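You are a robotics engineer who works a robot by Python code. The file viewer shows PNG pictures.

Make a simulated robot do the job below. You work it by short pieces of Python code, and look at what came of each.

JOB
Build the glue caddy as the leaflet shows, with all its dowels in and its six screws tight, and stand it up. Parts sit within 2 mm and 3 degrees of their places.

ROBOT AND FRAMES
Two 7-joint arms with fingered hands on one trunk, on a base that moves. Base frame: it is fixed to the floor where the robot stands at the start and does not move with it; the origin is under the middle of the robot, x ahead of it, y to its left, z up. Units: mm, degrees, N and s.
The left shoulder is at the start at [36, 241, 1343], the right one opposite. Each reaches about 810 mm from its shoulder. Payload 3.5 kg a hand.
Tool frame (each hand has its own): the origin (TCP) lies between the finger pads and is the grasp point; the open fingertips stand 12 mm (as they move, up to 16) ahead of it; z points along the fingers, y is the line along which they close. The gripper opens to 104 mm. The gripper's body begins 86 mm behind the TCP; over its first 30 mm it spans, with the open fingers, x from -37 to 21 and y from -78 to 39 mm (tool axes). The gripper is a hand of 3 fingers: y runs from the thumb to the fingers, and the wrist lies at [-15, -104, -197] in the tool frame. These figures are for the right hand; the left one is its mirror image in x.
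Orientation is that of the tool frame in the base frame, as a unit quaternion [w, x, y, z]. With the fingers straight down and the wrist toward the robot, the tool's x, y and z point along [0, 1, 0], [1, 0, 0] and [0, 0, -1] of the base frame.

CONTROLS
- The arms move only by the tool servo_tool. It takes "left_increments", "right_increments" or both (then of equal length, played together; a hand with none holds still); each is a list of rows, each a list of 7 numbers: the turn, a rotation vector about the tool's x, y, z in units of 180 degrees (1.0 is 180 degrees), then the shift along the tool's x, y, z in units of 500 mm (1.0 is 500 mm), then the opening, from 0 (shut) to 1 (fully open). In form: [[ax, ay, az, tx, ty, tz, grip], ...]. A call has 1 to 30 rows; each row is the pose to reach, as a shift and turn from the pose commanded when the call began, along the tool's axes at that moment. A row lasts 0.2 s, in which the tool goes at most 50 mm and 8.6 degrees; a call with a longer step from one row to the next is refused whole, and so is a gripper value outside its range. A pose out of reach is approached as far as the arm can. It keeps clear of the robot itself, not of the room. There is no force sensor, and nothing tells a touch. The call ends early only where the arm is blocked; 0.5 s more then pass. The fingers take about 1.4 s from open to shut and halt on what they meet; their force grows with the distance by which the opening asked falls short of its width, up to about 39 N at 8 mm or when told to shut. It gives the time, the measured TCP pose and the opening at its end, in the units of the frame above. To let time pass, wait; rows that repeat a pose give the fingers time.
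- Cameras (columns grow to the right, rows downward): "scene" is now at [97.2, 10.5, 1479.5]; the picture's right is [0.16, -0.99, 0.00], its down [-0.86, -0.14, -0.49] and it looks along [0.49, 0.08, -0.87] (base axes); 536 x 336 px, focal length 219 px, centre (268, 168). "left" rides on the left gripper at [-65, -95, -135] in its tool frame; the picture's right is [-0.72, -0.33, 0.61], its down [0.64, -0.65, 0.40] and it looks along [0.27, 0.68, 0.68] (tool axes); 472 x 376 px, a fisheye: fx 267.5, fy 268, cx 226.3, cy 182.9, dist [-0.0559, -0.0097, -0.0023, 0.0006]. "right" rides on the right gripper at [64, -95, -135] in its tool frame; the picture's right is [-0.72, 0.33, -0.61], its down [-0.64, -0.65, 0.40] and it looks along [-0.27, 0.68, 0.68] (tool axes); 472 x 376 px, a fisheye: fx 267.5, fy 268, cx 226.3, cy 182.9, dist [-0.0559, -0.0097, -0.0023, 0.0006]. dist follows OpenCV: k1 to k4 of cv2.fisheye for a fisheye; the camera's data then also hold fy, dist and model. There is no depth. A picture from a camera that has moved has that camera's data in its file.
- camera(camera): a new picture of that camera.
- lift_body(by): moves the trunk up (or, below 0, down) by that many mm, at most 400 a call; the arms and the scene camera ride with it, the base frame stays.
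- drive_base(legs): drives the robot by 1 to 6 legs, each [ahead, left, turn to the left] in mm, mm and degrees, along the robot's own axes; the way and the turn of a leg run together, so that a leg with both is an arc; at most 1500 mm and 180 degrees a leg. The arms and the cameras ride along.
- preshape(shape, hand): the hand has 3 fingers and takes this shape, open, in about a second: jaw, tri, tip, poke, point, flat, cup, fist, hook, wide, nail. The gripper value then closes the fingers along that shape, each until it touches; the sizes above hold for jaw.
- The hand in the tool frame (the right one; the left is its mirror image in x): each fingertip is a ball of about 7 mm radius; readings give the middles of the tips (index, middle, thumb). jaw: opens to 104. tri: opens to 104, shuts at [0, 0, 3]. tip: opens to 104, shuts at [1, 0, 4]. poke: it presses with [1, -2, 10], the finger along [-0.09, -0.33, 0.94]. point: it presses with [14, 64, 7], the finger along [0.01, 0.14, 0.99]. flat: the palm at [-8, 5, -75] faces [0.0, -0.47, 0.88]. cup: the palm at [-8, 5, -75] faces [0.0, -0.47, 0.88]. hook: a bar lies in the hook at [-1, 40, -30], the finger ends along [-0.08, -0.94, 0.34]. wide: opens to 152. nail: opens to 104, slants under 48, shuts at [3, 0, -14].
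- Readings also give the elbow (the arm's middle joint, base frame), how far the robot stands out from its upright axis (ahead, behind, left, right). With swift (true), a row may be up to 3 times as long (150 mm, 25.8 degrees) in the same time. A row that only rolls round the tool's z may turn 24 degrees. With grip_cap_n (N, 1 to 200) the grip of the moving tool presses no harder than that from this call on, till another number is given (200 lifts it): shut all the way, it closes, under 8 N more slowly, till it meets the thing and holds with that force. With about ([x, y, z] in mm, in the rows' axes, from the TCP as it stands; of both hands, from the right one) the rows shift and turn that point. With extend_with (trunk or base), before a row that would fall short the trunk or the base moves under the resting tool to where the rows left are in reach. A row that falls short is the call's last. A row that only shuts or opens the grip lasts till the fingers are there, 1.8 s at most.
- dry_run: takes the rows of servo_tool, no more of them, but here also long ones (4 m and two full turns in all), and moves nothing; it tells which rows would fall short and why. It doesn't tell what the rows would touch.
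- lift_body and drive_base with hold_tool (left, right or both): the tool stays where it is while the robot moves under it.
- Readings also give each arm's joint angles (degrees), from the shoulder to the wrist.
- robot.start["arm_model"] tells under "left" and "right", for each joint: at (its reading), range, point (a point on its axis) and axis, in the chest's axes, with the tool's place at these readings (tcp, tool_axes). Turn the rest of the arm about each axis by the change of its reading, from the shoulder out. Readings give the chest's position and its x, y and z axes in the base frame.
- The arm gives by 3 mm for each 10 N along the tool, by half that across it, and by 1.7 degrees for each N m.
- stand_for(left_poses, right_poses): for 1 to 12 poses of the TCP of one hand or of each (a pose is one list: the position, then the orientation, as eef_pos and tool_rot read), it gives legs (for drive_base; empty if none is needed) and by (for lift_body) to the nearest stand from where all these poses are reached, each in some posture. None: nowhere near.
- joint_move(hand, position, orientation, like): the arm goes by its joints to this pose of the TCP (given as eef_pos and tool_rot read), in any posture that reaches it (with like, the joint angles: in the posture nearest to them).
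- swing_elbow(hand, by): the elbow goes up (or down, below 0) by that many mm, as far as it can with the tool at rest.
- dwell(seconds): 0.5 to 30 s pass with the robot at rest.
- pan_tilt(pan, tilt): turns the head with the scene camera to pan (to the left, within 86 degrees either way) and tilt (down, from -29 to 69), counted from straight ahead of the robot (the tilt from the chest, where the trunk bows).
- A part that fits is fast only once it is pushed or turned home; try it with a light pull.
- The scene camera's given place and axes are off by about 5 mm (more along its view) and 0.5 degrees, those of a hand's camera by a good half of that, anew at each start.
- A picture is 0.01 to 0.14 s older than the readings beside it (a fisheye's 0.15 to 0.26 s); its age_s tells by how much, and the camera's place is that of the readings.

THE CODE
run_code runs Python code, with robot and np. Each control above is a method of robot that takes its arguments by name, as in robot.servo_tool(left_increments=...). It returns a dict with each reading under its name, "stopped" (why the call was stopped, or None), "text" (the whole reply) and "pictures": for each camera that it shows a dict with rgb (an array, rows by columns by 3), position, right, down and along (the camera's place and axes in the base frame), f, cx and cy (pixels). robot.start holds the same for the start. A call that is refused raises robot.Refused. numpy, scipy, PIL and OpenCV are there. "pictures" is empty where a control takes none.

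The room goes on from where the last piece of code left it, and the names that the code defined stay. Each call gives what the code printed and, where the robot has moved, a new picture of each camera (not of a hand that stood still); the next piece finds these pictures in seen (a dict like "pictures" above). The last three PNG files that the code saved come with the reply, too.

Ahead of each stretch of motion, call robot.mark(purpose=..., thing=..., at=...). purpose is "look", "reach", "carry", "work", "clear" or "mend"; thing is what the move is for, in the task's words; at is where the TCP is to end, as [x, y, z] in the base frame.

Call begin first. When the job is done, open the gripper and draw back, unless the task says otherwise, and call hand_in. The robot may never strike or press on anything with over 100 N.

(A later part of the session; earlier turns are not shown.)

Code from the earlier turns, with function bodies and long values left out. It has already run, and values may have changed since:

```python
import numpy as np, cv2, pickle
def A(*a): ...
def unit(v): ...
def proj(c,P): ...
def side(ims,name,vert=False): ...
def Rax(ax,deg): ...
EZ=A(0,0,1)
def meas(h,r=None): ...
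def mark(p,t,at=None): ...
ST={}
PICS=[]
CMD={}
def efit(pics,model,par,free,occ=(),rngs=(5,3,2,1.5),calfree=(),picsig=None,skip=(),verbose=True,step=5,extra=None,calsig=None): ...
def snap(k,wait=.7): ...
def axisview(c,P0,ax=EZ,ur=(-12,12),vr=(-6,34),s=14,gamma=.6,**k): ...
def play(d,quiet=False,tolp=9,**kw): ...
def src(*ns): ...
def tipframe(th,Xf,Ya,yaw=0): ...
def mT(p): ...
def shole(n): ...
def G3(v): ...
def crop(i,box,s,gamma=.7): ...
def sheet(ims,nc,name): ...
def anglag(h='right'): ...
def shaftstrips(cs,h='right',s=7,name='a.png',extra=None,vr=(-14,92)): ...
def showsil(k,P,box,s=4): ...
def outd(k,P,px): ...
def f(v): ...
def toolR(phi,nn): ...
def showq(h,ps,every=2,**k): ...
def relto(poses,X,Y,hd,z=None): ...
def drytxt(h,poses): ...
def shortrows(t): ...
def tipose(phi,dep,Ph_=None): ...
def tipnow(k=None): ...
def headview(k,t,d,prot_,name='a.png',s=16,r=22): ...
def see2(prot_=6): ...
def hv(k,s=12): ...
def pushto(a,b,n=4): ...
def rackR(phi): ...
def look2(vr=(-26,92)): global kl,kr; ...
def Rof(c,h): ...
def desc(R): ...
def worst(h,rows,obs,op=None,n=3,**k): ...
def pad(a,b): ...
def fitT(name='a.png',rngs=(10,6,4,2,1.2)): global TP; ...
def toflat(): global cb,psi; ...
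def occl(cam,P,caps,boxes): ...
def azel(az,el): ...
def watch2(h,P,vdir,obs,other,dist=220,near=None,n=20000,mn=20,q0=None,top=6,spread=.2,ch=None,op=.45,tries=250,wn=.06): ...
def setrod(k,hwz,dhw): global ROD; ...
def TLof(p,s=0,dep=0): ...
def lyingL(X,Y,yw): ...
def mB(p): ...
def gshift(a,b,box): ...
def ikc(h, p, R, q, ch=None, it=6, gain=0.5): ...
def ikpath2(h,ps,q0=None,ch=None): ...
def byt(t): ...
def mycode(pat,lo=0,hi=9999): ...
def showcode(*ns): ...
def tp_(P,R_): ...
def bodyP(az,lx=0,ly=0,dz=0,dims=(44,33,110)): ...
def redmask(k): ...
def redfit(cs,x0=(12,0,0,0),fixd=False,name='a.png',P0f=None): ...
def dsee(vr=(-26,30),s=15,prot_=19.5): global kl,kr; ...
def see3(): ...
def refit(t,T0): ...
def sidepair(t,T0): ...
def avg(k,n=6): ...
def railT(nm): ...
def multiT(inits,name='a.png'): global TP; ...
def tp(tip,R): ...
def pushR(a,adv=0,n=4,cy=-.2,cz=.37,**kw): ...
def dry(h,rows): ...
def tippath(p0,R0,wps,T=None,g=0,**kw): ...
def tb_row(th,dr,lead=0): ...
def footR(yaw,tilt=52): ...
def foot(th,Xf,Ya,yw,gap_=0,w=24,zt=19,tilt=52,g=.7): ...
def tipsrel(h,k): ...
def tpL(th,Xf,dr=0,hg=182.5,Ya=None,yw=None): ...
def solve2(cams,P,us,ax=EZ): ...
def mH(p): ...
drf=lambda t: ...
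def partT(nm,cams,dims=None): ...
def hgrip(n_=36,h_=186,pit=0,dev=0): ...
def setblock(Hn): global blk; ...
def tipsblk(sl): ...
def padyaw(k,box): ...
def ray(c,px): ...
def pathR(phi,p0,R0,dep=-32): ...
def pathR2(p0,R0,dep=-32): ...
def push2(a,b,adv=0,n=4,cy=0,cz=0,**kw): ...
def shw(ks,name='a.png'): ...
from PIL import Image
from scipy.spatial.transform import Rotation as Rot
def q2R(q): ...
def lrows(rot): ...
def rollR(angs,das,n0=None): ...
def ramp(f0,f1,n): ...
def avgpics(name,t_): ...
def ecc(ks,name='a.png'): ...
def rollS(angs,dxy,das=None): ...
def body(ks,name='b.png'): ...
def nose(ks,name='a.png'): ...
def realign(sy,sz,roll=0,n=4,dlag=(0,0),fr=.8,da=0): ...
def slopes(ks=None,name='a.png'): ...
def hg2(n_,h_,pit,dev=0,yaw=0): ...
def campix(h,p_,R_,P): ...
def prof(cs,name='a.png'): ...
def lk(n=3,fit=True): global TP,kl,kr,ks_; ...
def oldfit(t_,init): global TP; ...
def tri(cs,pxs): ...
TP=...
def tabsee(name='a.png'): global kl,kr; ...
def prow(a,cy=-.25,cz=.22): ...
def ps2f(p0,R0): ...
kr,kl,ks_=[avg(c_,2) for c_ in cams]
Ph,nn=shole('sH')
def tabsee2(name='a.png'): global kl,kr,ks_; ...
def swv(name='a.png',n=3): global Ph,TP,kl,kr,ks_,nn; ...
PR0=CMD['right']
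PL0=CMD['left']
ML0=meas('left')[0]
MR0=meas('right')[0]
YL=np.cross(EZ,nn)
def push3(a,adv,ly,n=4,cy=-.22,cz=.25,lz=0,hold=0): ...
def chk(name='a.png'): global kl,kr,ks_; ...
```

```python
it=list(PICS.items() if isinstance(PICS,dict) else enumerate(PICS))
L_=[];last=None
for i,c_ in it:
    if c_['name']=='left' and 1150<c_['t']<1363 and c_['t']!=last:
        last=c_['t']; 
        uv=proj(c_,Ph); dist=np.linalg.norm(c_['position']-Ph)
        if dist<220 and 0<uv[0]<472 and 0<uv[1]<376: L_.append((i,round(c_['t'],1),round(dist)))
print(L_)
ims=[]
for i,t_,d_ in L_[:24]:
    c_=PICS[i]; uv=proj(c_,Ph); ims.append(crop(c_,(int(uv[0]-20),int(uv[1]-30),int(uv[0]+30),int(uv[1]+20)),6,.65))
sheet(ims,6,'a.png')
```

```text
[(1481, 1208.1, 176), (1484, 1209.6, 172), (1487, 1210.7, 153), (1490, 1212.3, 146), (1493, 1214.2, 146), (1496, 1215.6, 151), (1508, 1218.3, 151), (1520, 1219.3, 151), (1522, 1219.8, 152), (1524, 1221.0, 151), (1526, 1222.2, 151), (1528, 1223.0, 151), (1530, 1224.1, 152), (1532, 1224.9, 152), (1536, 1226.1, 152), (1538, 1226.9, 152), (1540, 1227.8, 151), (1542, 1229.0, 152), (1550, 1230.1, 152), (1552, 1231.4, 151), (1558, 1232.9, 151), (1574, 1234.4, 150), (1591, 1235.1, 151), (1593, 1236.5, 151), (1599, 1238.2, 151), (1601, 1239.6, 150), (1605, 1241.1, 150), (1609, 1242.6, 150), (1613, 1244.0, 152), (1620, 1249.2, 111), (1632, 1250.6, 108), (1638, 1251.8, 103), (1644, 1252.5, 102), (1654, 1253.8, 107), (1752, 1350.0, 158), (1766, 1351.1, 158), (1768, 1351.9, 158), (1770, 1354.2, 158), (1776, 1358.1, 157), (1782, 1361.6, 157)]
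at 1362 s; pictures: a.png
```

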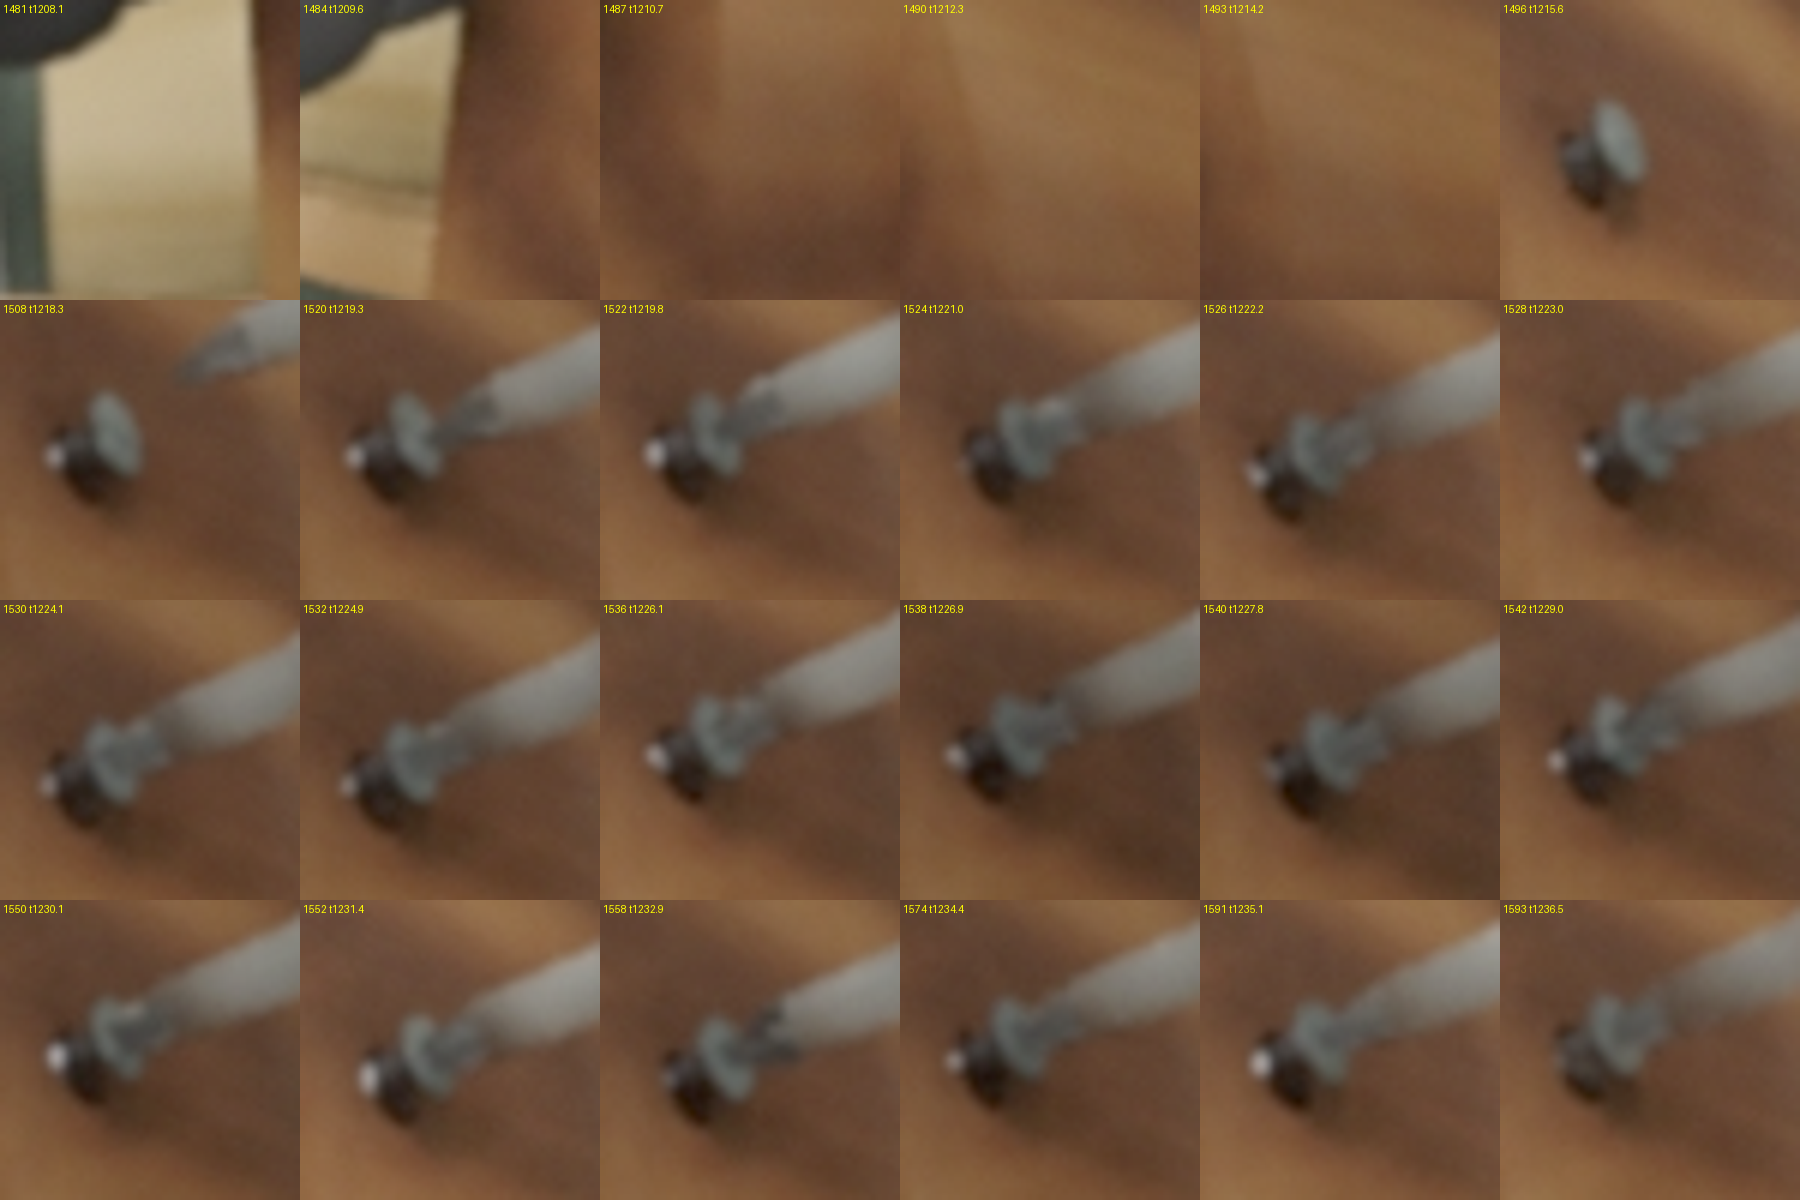

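```python
ims=[];out=[]
for i in (1496,1508,1620,1632,1644,1654,1752,1782):
    c_=PICS[i]
    try:
        T_,_,cs=efit([c_],mT,TP,dict(th=6,Xf=12,Ya=8,yw=5),rngs=(7,4,2,1.2),picsig=(1.5,.2),step=4,verbose=False)
    except Exception as e_: print(i,e_); continue
    o,a,b,n_=tipframe(90,T_['Xf'],T_['Ya'],T_['yw']); P_=o+a*195
    im,u=axisview(cs[0],P_,-n_,ur=(-7,7),vr=(-5,14),s=17,lines=[A([P_,P_-n_*.7])]); ims.append(im); print(i,round(c_['t'],1),G3(u),{k:round(float(T_[k]),1) for k in ['th','Xf','Ya','yw']})
    partT('handle',cs)
side(ims,'a.png'); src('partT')
```

```text
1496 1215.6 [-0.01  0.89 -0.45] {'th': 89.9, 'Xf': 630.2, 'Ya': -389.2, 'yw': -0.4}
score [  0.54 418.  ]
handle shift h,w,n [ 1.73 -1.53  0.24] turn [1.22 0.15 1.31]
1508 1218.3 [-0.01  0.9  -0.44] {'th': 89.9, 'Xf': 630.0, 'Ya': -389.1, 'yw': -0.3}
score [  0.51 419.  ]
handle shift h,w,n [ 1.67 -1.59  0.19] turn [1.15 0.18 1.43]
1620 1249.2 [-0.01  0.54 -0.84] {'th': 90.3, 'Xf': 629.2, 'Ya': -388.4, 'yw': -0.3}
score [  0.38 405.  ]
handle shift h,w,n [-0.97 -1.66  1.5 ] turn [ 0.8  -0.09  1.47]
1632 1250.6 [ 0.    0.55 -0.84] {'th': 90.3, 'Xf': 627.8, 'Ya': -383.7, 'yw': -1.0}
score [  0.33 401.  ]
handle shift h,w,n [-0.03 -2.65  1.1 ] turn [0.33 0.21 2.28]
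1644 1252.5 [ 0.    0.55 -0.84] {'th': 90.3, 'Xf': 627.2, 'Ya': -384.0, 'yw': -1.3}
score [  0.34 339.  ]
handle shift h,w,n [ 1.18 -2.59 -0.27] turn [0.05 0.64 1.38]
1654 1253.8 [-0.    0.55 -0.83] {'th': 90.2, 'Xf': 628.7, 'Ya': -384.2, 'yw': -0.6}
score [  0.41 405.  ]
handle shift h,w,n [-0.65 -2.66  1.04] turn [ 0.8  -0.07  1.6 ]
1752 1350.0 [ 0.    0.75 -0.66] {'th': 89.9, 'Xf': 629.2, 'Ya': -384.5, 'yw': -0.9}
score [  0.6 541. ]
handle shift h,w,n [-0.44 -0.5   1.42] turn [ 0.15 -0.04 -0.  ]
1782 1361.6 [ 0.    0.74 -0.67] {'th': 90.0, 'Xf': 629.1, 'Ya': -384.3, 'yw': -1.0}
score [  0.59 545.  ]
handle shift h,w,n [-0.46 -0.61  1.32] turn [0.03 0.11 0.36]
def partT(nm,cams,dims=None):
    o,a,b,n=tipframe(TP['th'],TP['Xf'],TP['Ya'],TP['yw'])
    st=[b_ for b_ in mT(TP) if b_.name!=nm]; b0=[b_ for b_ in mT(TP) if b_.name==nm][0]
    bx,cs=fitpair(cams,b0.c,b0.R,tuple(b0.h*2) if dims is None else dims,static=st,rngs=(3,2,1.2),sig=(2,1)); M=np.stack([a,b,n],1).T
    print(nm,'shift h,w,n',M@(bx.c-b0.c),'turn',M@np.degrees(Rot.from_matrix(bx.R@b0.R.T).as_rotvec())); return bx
at 1362 s; pictures: a.png
```

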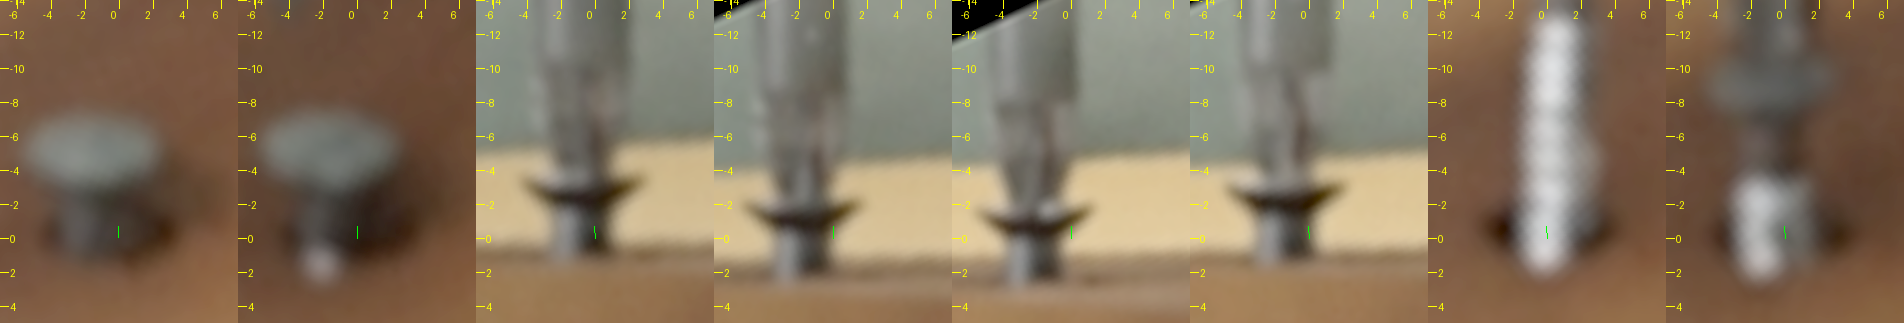

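```python
def rollL(an,dy=0,dz=0,n=2,hold=1):
    pc,Rc=CMD['left']; c0=Ph-EZ*30; pm=meas('left')[0]; rows=[]
    for f_ in list(np.linspace(0,1,n+1)[1:])+[1]*hold:
        Q=Rax(nn,an*f_); rows.append((c0+Q@(pm-c0)+(pc-pm)+(YL*dy+EZ*dz)*f_,Q@Rc,0))
    return rows
def langl():
    return G3(np.degrees(Rot.from_matrix(meas('left')[1]@CMD['left'][1].T).as_rotvec()))
print(langl(),G3(CMD['left'][1][:,2]),G3(CMD['left'][1][:,1]))
play({'left':rollL(-1.6,dy=-.5)},quiet=True,tolp=40); chk(); print(langl())
```

```text
[-0.56 -0.29 -0.07] [ 0.31 -0.   -0.95] [-0. -1. -0.]
1362.7 {'th': 90.1, 'Xf': 628.7, 'Ya': -384.5, 'yw': -0.9} R adv 11.7 lag [-2.87  1.37  0.93] ang [-0.33 -0.23 -0.02] [[6.3, 24.1, 3.9], [-10.5, 24.8, 3.4], [0.2, -26.8, 2.5]]
L moved [0.63 2.11 1.1 ] Llag [-1.04 -3.95  6.72] [[-5.3, 14.5, 3.2], [10.1, 13.3, 2.3], [-0.5, -11.8, 1.6]]
score [   0.62 1067.  ]
handle shift h,w,n [-0.49 -0.62  1.55] turn [-0.05  0.24  0.36]
[-0.3  -0.1  -0.28]
at 1363 s; pictures: scene, a.png
```

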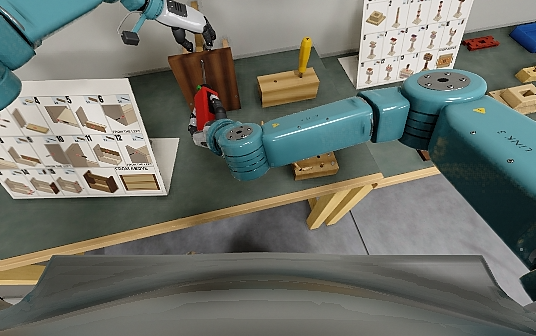

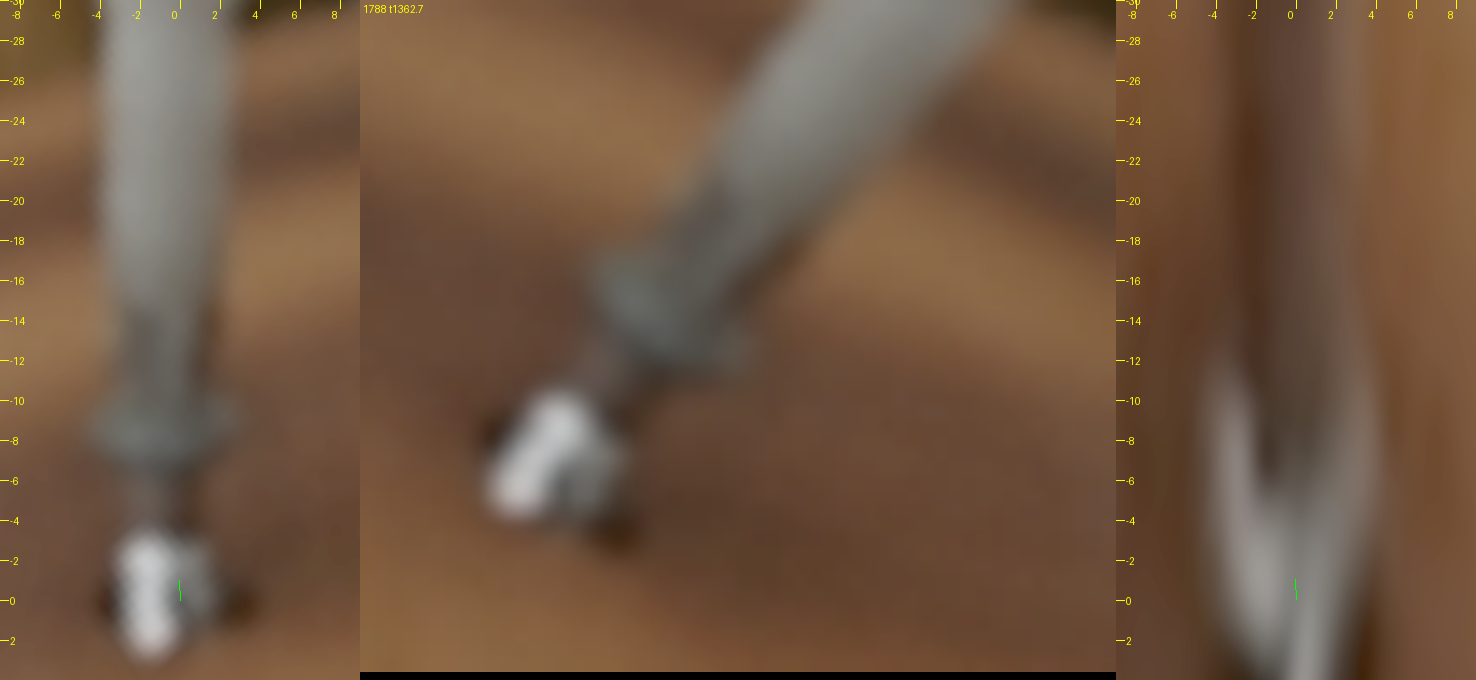

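```python
from scipy.ndimage import map_coordinates
def strip(c_,P_,n_,us,vs):
    r=unit(P_-c_['position']); u=unit(np.cross(r,-n_)); 
    if u@(YL+EZ*.5)<0: u=-u
    pts=(P_[None,None]+u[None,None]*us[None,:,None]-n_[None,None]*vs[:,None,None]).reshape(-1,3)
    uv=A([proj(c_,p_) for p_ in pts]); im=c_['rgb'].astype(float)
    return np.stack([map_coordinates(im[...,k],[uv[:,1],uv[:,0]],order=3) for k in range(3)],-1).reshape(len(vs),len(us),3),u
def eccn(c_,prot_,P_=None):
    if P_ is None: P_,n_=shole('sH')
    else: n_=nn
    us=np.arange(-7,7.01,.1); S,u=strip(c_,P_,n_,us,np.arange(prot_-1.3,prot_-.2,.25)); s=S.mean(0); g=(s[:,1]+s[:,2])/(2*s[:,0]+1)
    bg=np.r_[g[:8],g[-8:]].mean(); th=(bg+np.percentile(g,75))/2; ii=np.where(g>th)[0]; hc=(us[ii[0]]+us[ii[-1]])/2; hw=us[ii[-1]]-us[ii[0]]
    S,u=strip(c_,P_,n_,us,np.arange(-.5,.51,.25)); s=S.mean(0)[:,0]
    l=s[:40]; r=s[-40:]; tl=(l[:8].mean()+l.min())/2; tr=(r[-8:].mean()+r.min())/2
    a=us[np.where(l<tl)[0][0]]; b=us[len(us)-40+np.where(r<tr)[0][-1]]
    print('head c %.2f w %.1f hole c %.2f w %.1f  ecc %.2f'%(hc,hw,(a+b)/2,b-a,hc-(a+b)/2),G3(u)); return hc-(a+b)/2
eccn(kl,9.3)
play({'left':rollL(0,dy=3.5,dz=-1)},quiet=True,tolp=40); chk(); print(langl()); eccn(kl,9.3)
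```

```text
head c -1.00 w 6.6 hole c -0.15 w 8.3  ecc -0.85 [ 0.    0.73 -0.68]
1363.4 {'th': 90.1, 'Xf': 628.9, 'Ya': -383.2, 'yw': -1.2} R adv 11.3 lag [-3.22  1.58  0.73] ang [-0.32 -0.17  0.13] [[6.3, 24.1, 3.9], [-10.5, 24.8, 3.4], [0.2, -26.8, 2.5]]
L moved [0.9  3.38 0.7 ] Llag [-0.77 -6.17  7.32] [[-5.6, 14.3, 2.7], [9.8, 15.6, 3.0], [-1.5, -11.4, 2.2]]
score [   0.62 1076.  ]
handle shift h,w,n [-0.67 -0.67  1.69] turn [-0.03  0.25  0.12]
[-0.43 -0.2  -0.3 ]
head c -0.60 w 7.2 hole c -0.05 w 8.3  ecc -0.55 [ 0.    0.73 -0.69]
at 1363 s; pictures: scene, a.png
```

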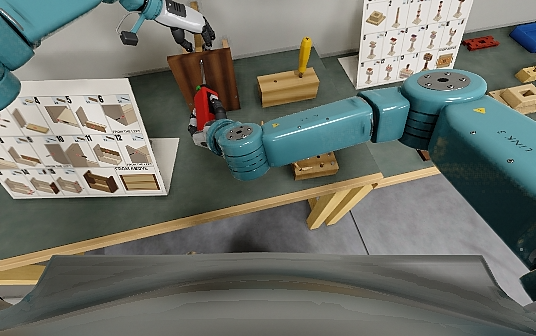

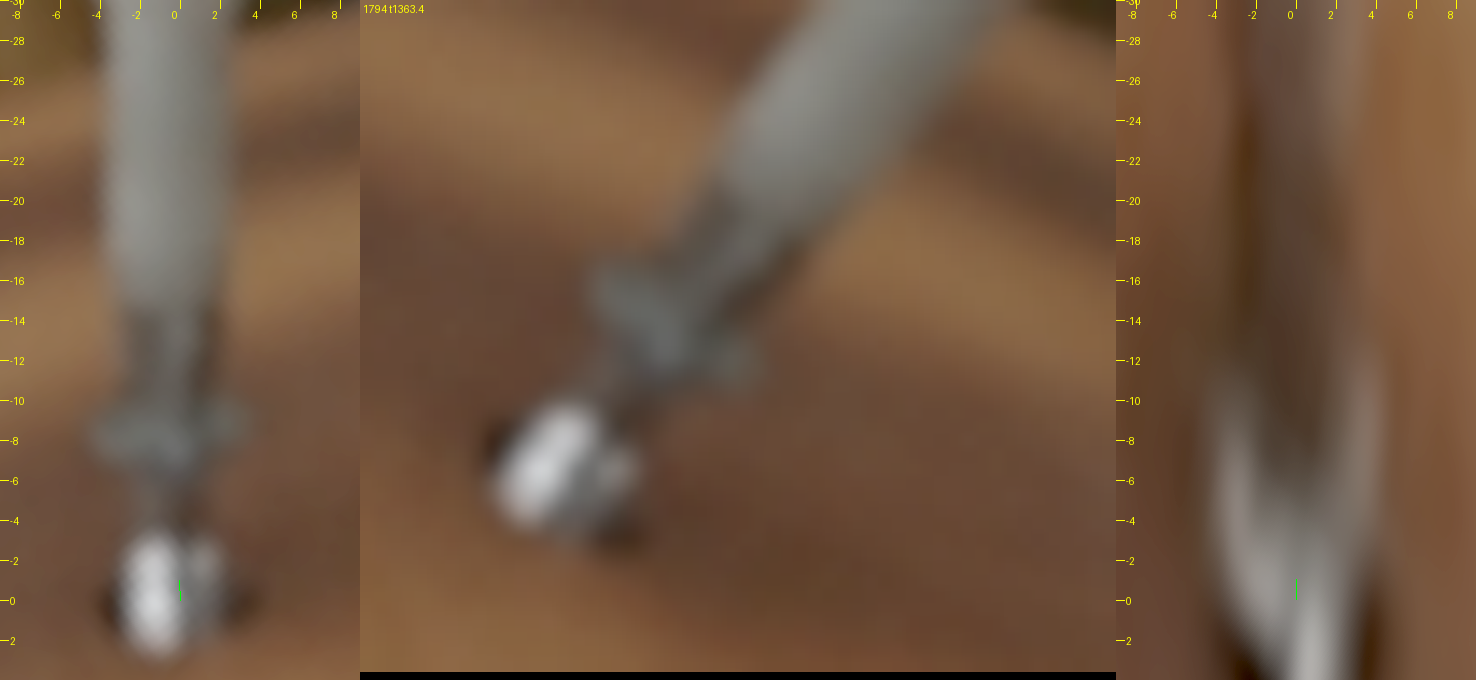

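```python
play({'left':rollL(-.6,dy=1.2,dz=-2)},quiet=True,tolp=40); chk(); print(langl()); eccn(kl,8.8)
```

```text
1364.1 {'th': 90.2, 'Xf': 628.7, 'Ya': -382.1, 'yw': -1.5} R adv 10.4 lag [-4.15 -0.13  2.03] ang [-0.31 -0.1   0.27] [[6.3, 24.1, 3.9], [-10.5, 24.8, 3.4], [0.2, -26.8, 2.5]]
L moved [0.27 5.13 0.  ] Llag [-1.39 -5.96  8.64] [[-5.6, 14.3, 2.7], [9.8, 15.6, 3.0], [-1.5, -11.4, 2.2]]
score [   0.61 1044.  ]
handle shift h,w,n [-1.19 -0.77  1.48] turn [ 0.12  0.05 -0.47]
[-0.53 -0.33 -0.41]
head c -0.80 w 7.0 hole c -0.10 w 8.2  ecc -0.70 [ 0.01  0.72 -0.69]
at 1364 s; pictures: scene, a.png
```

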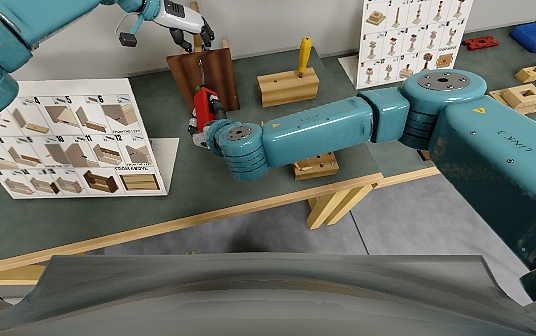

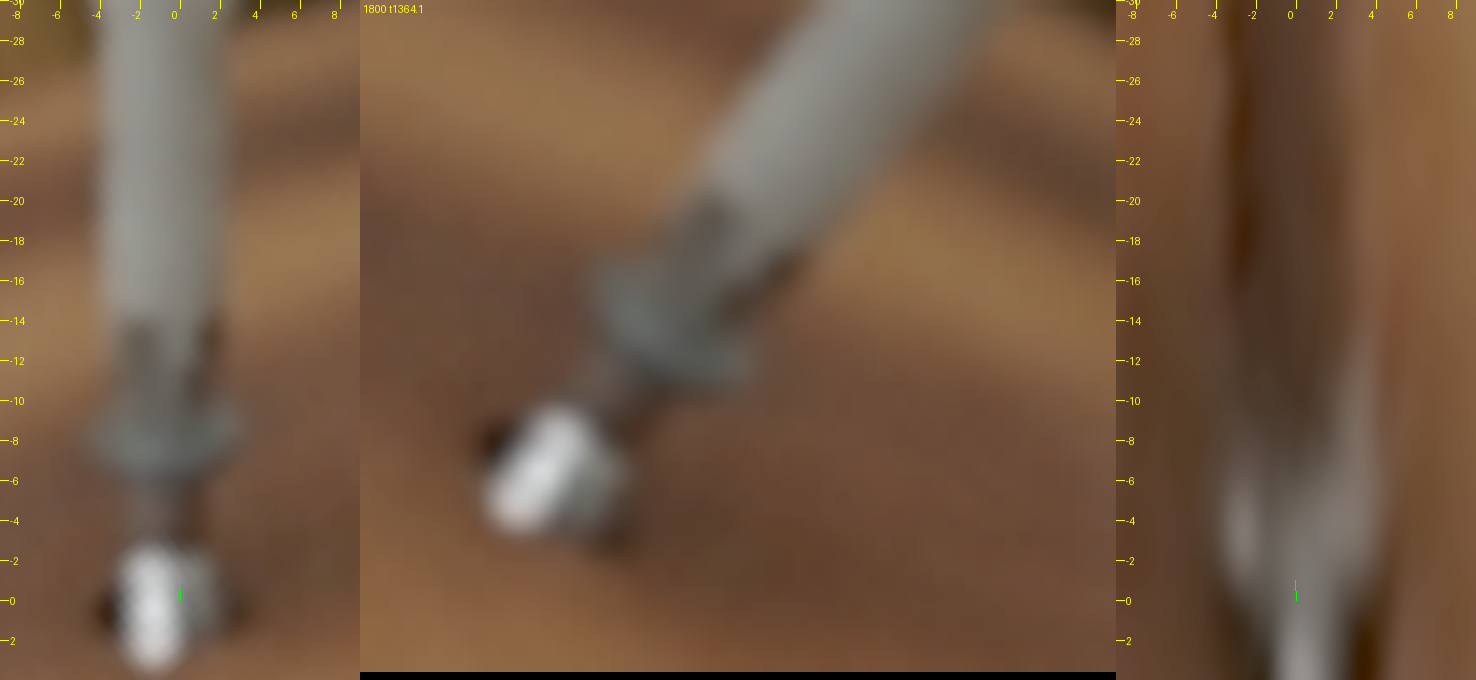

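```python
rows=rollL(-5,dy=-4.6,dz=2,n=3); assert dry('left',rows)=='ok'
play({'left':rows},quiet=True,tolp=40); chk(); print(langl()); eccn(kl,8.6)
```

```text
1365.3 {'th': 90.1, 'Xf': 627.9, 'Ya': -381.3, 'yw': -1.6} R adv 9.6 lag [-5.    1.9   0.03] ang [-0.4   0.02  0.33] [[6.3, 24.1, 3.9], [-10.5, 24.8, 3.4], [0.3, -26.4, 2.9]]
L moved [1.56 6.32 2.  ] Llag [-0.1  -2.91  9.1 ] [[-7.1, 12.6, 3.2], [10.9, 15.1, 2.7], [-1.5, -11.4, 2.2]]
score [   0.62 1071.  ]
handle shift h,w,n [-1.48 -0.56 -0.83] turn [-0.26  0.63 -2.15]
[-0.37 -0.36 -0.19]
head c 0.30 w 6.6 hole c 0.30 w 8.6  ecc 0.00 [ 0.01  0.66 -0.75]
at 1365 s; pictures: scene, left, a.png
```

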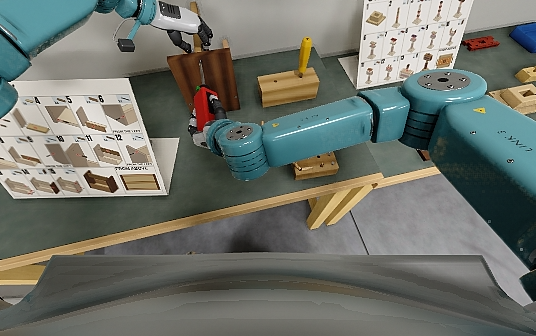

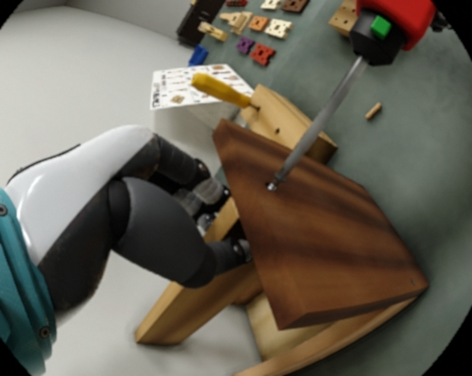

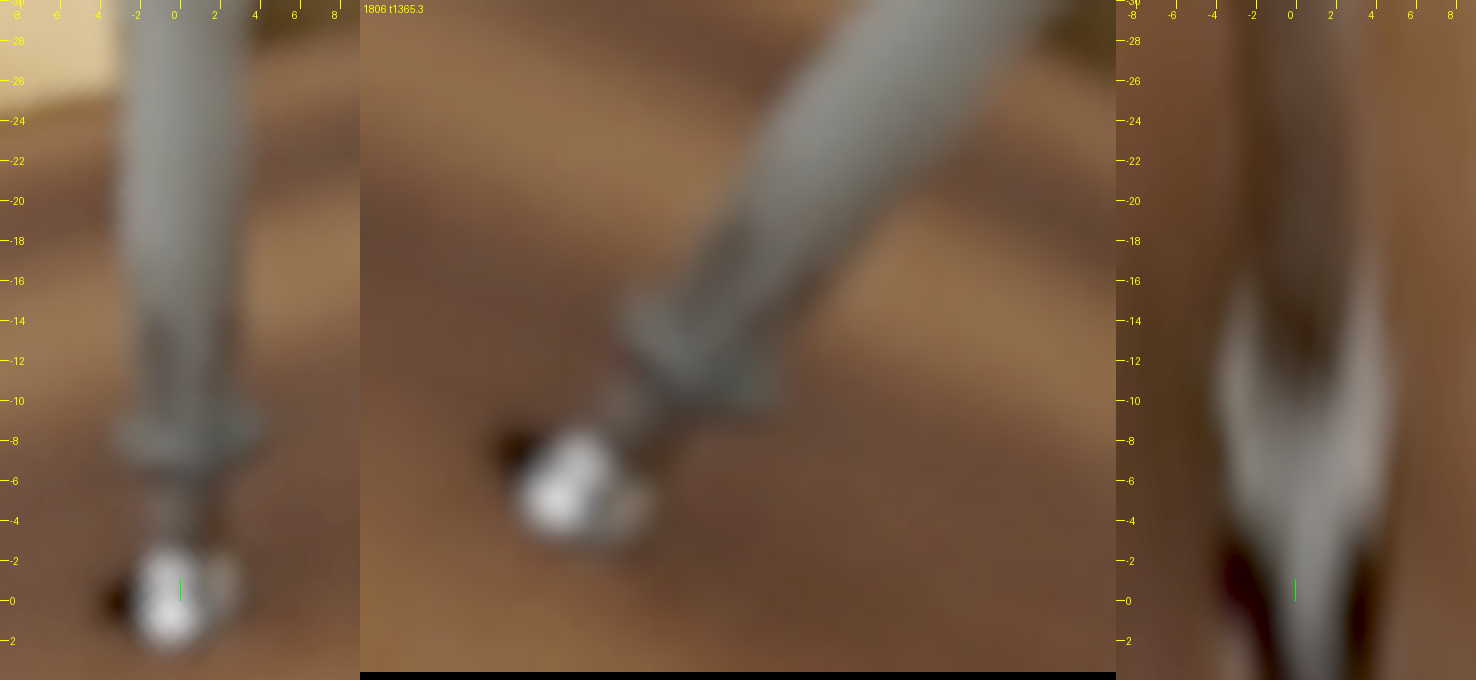

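```python
print([b_.name for b_ in mT(TP)])
for b_ in mT(TP):
    if b_.name in ('side','sideA','A','railL','handle'): partT(b_.name,[kr,kl,ks_])
kl2=avg(snap('left'),6)
T_,_,cs=efit([kl2],mT,TP,dict(th=.01,Xf=.01,Ya=.01,yw=.01),rngs=(4,2,1.2),picsig=(2,.3),step=4,verbose=False)
P_h,n_h=shole('sH'); eccn(cs[0],8.6)
im=axisview(cs[0],P_h,-n_h,ur=(-8,8),vr=(-5,16),s=34)[0]; a_=np.asarray(im).astype(float); a_=np.clip((a_/255)**.6*330-40,0,255).astype(np.uint8); side([im,Image.fromarray(a_)],'a.png')
```

```text
['side', 'bottom', 'railR', 'railL', 'handle', 'block', 'rack']
score [   0.59 1071.  ]
side shift h,w,n [-0.29  0.23  0.16] turn [ 0.02 -0.14 -0.25]
score [   0.61 1073.  ]
railL shift h,w,n [ 0.03  0.3  -0.43] turn [0.11 0.13 0.97]
score [   0.62 1071.  ]
handle shift h,w,n [-1.48 -0.56 -0.83] turn [-0.26  0.63 -2.15]
head c 0.30 w 6.6 hole c 0.30 w 8.8  ecc 0.00 [ 0.01  0.66 -0.75]
at 1365 s; pictures: a.png
```

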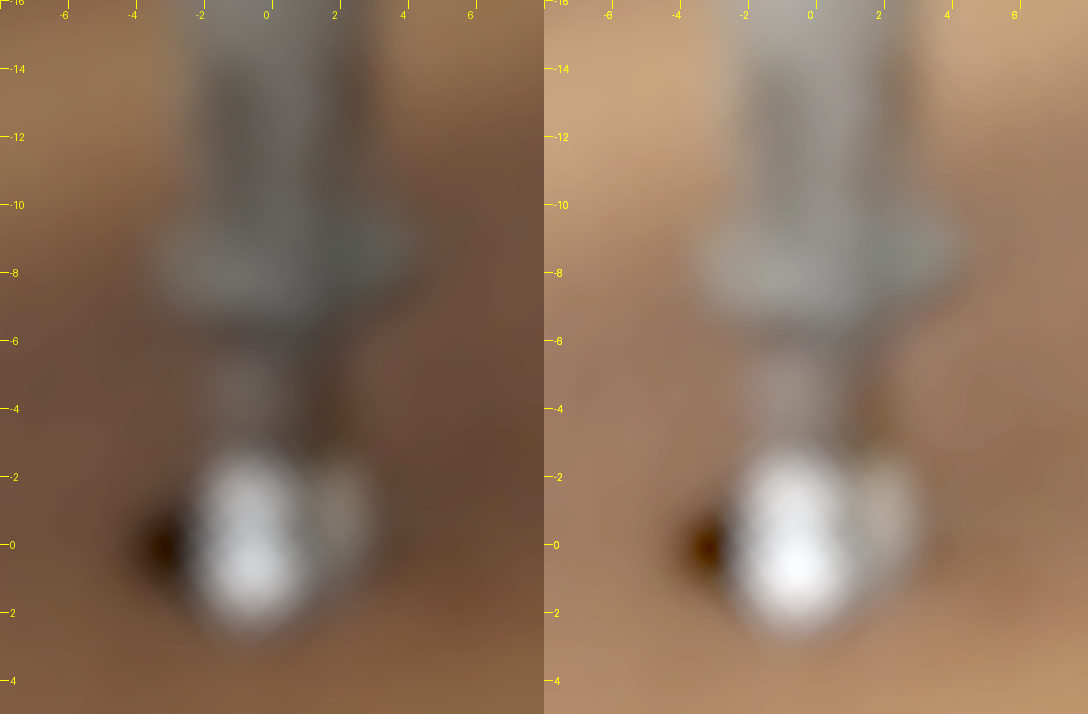

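```python
Ph0_,nn0_=Ph.copy(),nn.copy()
Ph,nn=shole('sH'); YL=np.cross(EZ,nn)
t,d=shaftstrips([kr,kl],vr=(-14,92),extra=[Ph,Ph-nn*8.5],s=8); print('tip',G3(t-Ph),G3(-d*100),'TCP',G3(meas('right')[0]-Ph))
ims=[]
for c_ in (kr,kl):
    im,u=axisview(c_,Ph,-nn,ur=(-14,14),vr=(-3,103),s=8,lines=[A([Ph,Ph-nn*100])]); ims.append(im); print(G3(u))
side(ims,'b.png')
```

```text
tip [-6.53  0.67 -0.25] [99.98  1.85  0.14] TCP [-156.5   -4.8   -3. ]
[-0.    0.19  0.98]
[-0.    0.66 -0.75]
at 1365 s; pictures: a.png, b.png
```

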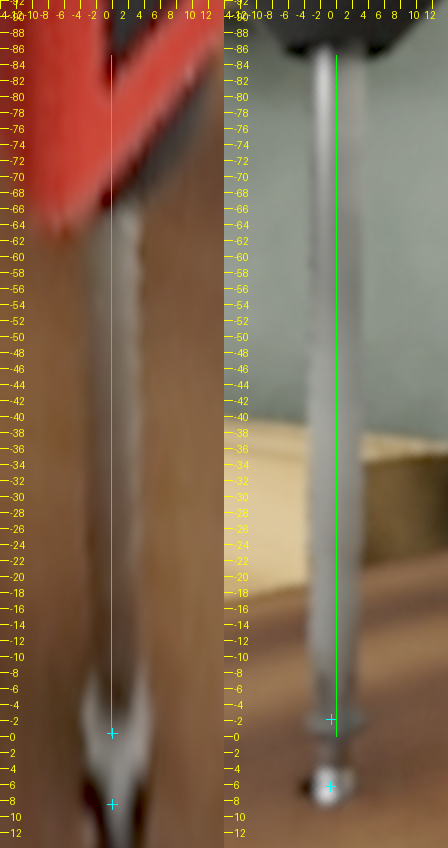

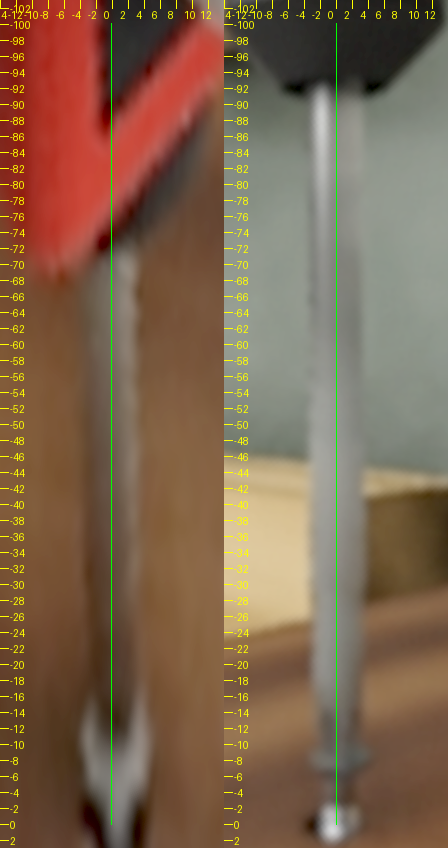

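```python
def inc(da,dl=None,n=2,hold=2,cy=-.22,cz=.25,dy=0,dz=0):
    dl=da if dl is None else dl
    pc,Rc=CMD['right']; p1=pc+nn*da+(EZ*cz+YL*cy)*dl+YL*dy+EZ*dz
    return play({'right':[(pc+(p1-pc)*f_,Rc,0) for f_ in list(np.linspace(0,1,n+1)[1:])+[1]*hold]},quiet=True,tolp=40,grip_cap_n=200)
def big(prot_,name='b.png'):
    P_h,n_h=shole('sH'); eccn(kl,prot_)
    side([axisview(kl,P_h,-n_h,ur=(-8,8),vr=(-5,16),s=30)[0],axisview(kr,P_h,-n_h,ur=(-8,8),vr=(-8,13),s=30)[0],axisview(kl,P_h,-n_h,ur=(-8,8),vr=(78,99),s=30)[0]],name)
inc(3,1.5,dy=.5); chk(); print(langl()); big(7)
```

```text
1366.4 {'th': 90.1, 'Xf': 628.0, 'Ya': -381.4, 'yw': -1.7} R adv 10.1 lag [-7.54  1.94 -0.45] ang [-0.4   0.01  0.33] [[5.3, 24.5, 4.2], [-13.0, 23.6, 4.9], [0.3, -26.4, 2.9]]
L moved [1.44 6.56 1.9 ] Llag [-0.11 -2.69  9.  ] [[-7.1, 12.6, 3.2], [10.9, 15.1, 2.7], [-1.5, -11.4, 2.2]]
score [   0.62 1075.  ]
handle shift h,w,n [-1.68 -0.54 -0.66] turn [-0.31  0.71 -2.57]
[-0.4  -0.38 -0.06]
head c -0.30 w 6.0 hole c 0.95 w 10.1  ecc -1.25 [ 0.    0.66 -0.75]
at 1367 s; pictures: scene, a.png, b.png
```

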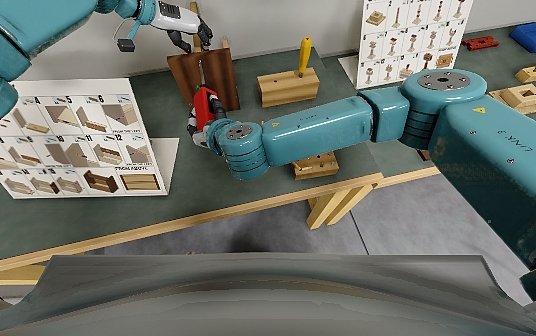

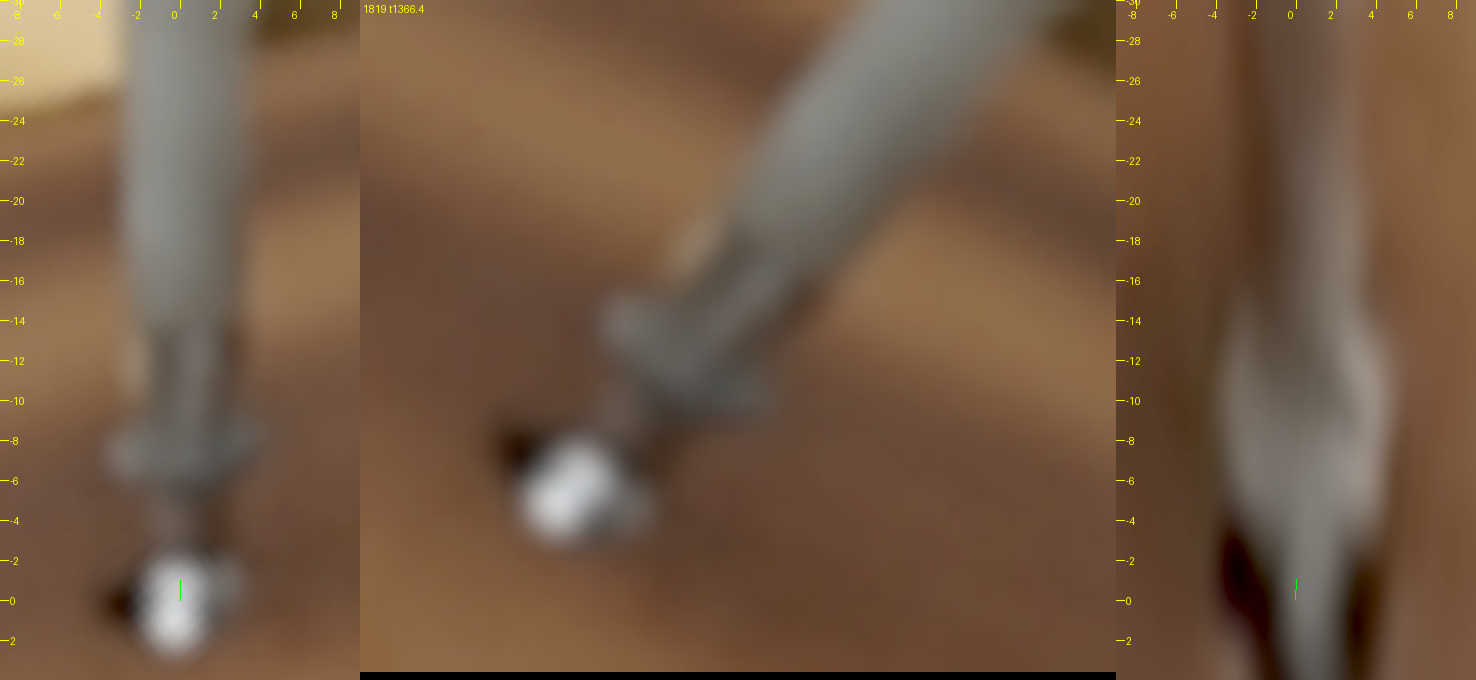

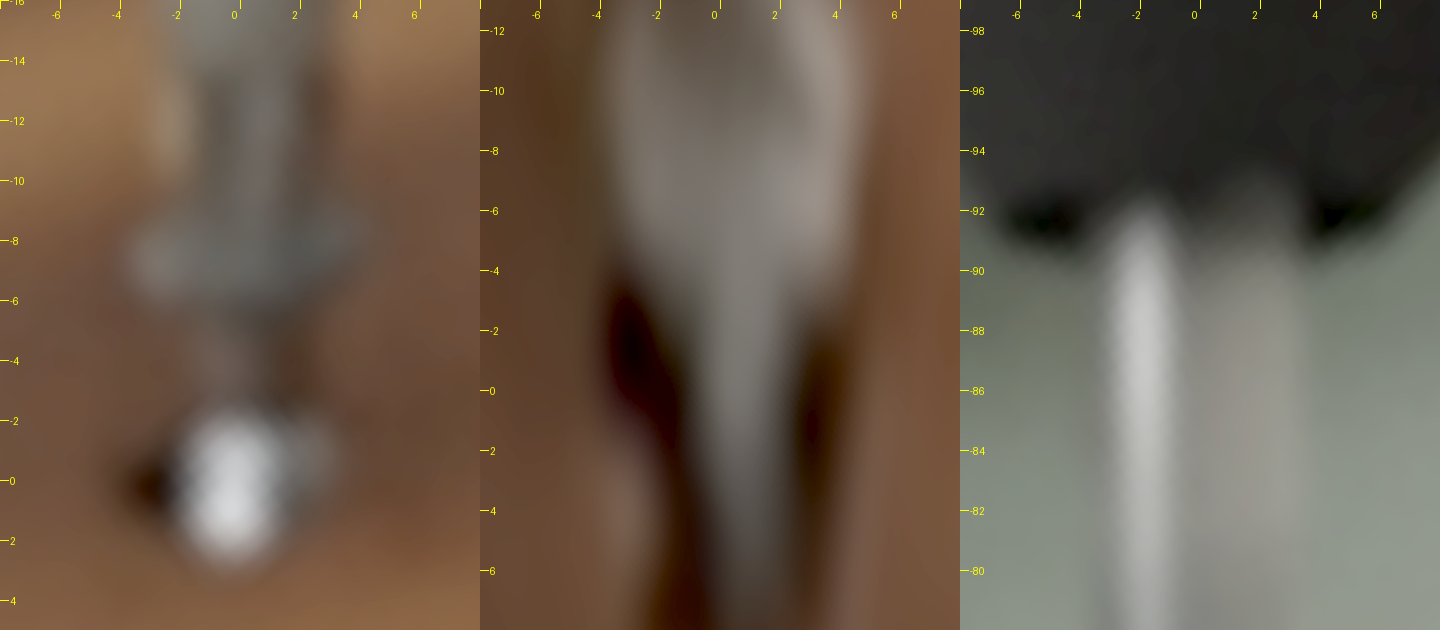

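```python
play({'left':rollL(2,dy=0,dz=0)},quiet=True,tolp=40); chk(); print(langl()); big(7.6)
```

```text
1370.1 {'th': 90.1, 'Xf': 628.1, 'Ya': -381.5, 'yw': -1.7} R adv 10.9 lag [-6.73  2.23  0.25] ang [-0.41 -0.05  0.18] [[5.9, 23.6, 3.6], [-11.6, 25.0, 4.4], [0.3, -26.4, 2.9]]
L moved [1.85 5.82 2.  ] Llag [ 0.31 -2.26  9.05] [[-7.1, 12.6, 3.2], [9.8, 13.9, 2.6], [-0.6, -13.3, 2.1]]
score [   0.62 1077.  ]
handle shift h,w,n [-1.82 -0.77 -0.27] turn [-0.34  0.73 -1.94]
[-0.73 -0.46 -0.29]
head c 0.05 w 7.3 hole c 0.30 w 8.6  ecc -0.25 [ 0.    0.68 -0.73]
at 1371 s; pictures: scene, a.png, b.png
```

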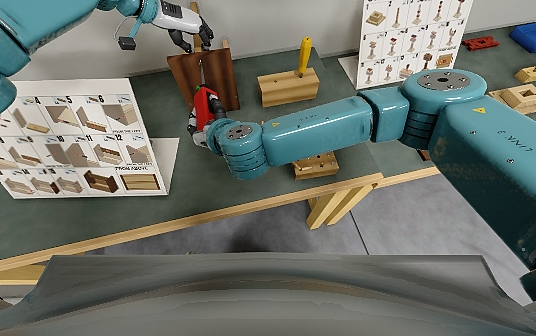

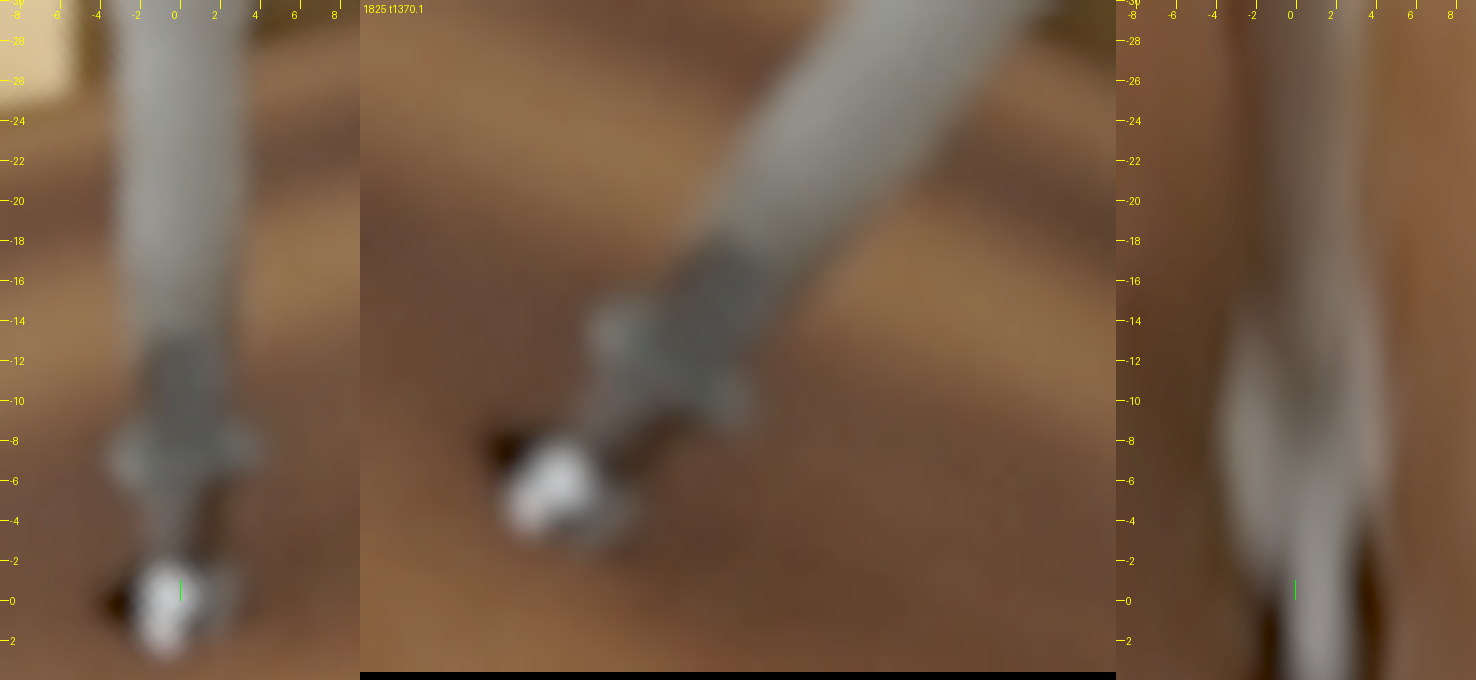

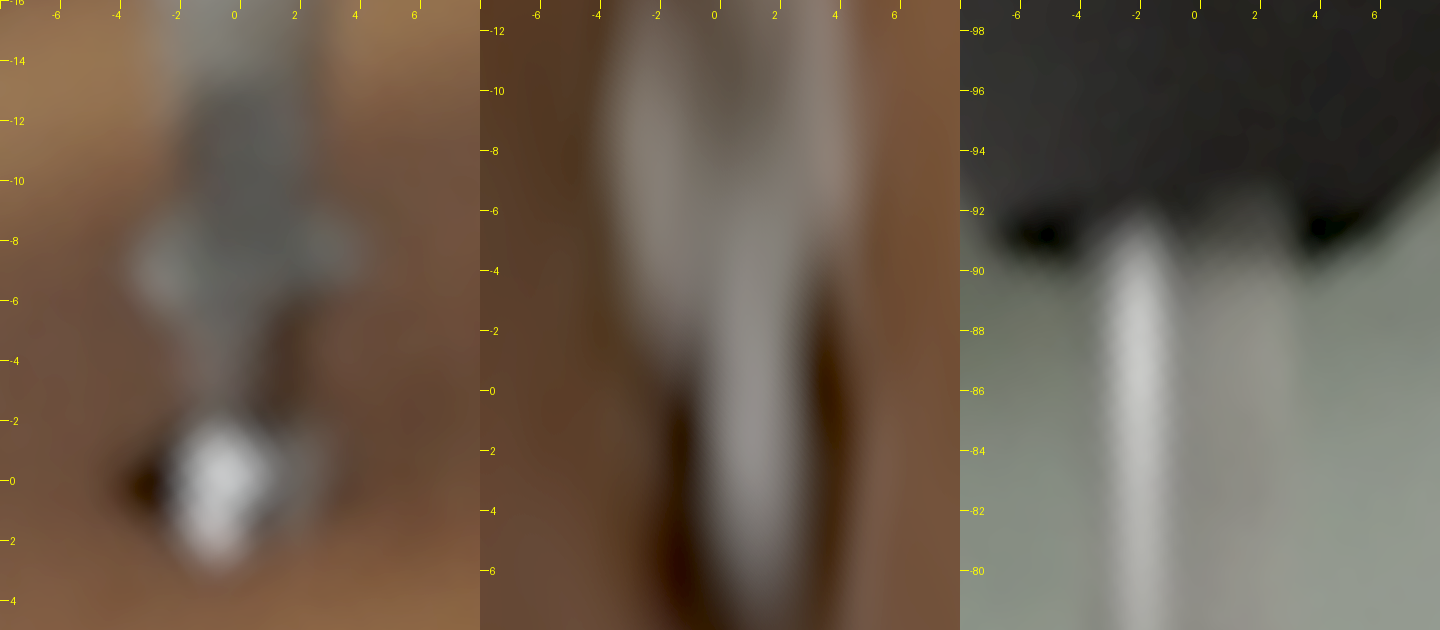

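```python
pc,Rc=CMD['right']; p1=pc-nn*1.5-(EZ*.25-YL*.22)*1.5
rl=rollL(1.8,dy=-.3,dz=2.5)
play({'left':rl,'right':[(pc+(p1-pc)*f_,Rc,0) for f_ in (.6,1,1)]},quiet=True,tolp=40); chk(); print(langl()); big(7.)
```

```text
1373.6 {'th': 90.2, 'Xf': 628.2, 'Ya': -381.5, 'yw': -1.5} R adv 11.0 lag [-5.05  1.43  0.23] ang [-0.49 -0.07  0.1 ] [[5.9, 23.6, 3.6], [-11.6, 25.0, 4.4], [0.3, -26.4, 2.9]]
L moved [0.03 4.88 0.1 ] Llag [-1.52 -1.85  4.63] [[-7.1, 12.6, 3.2], [10.8, 13.9, 2.8], [0.3, -12.4, 1.7]]
score [   0.62 1050.  ]
handle shift h,w,n [-1.17 -1.06  1.27] turn [ 0.14  0.06 -0.73]
[-0.61 -0.35  0.23]
head c -0.85 w 6.5 hole c -0.20 w 8.2  ecc -0.65 [-0.    0.71 -0.7 ]
at 1374 s; pictures: scene, a.png, b.png
```

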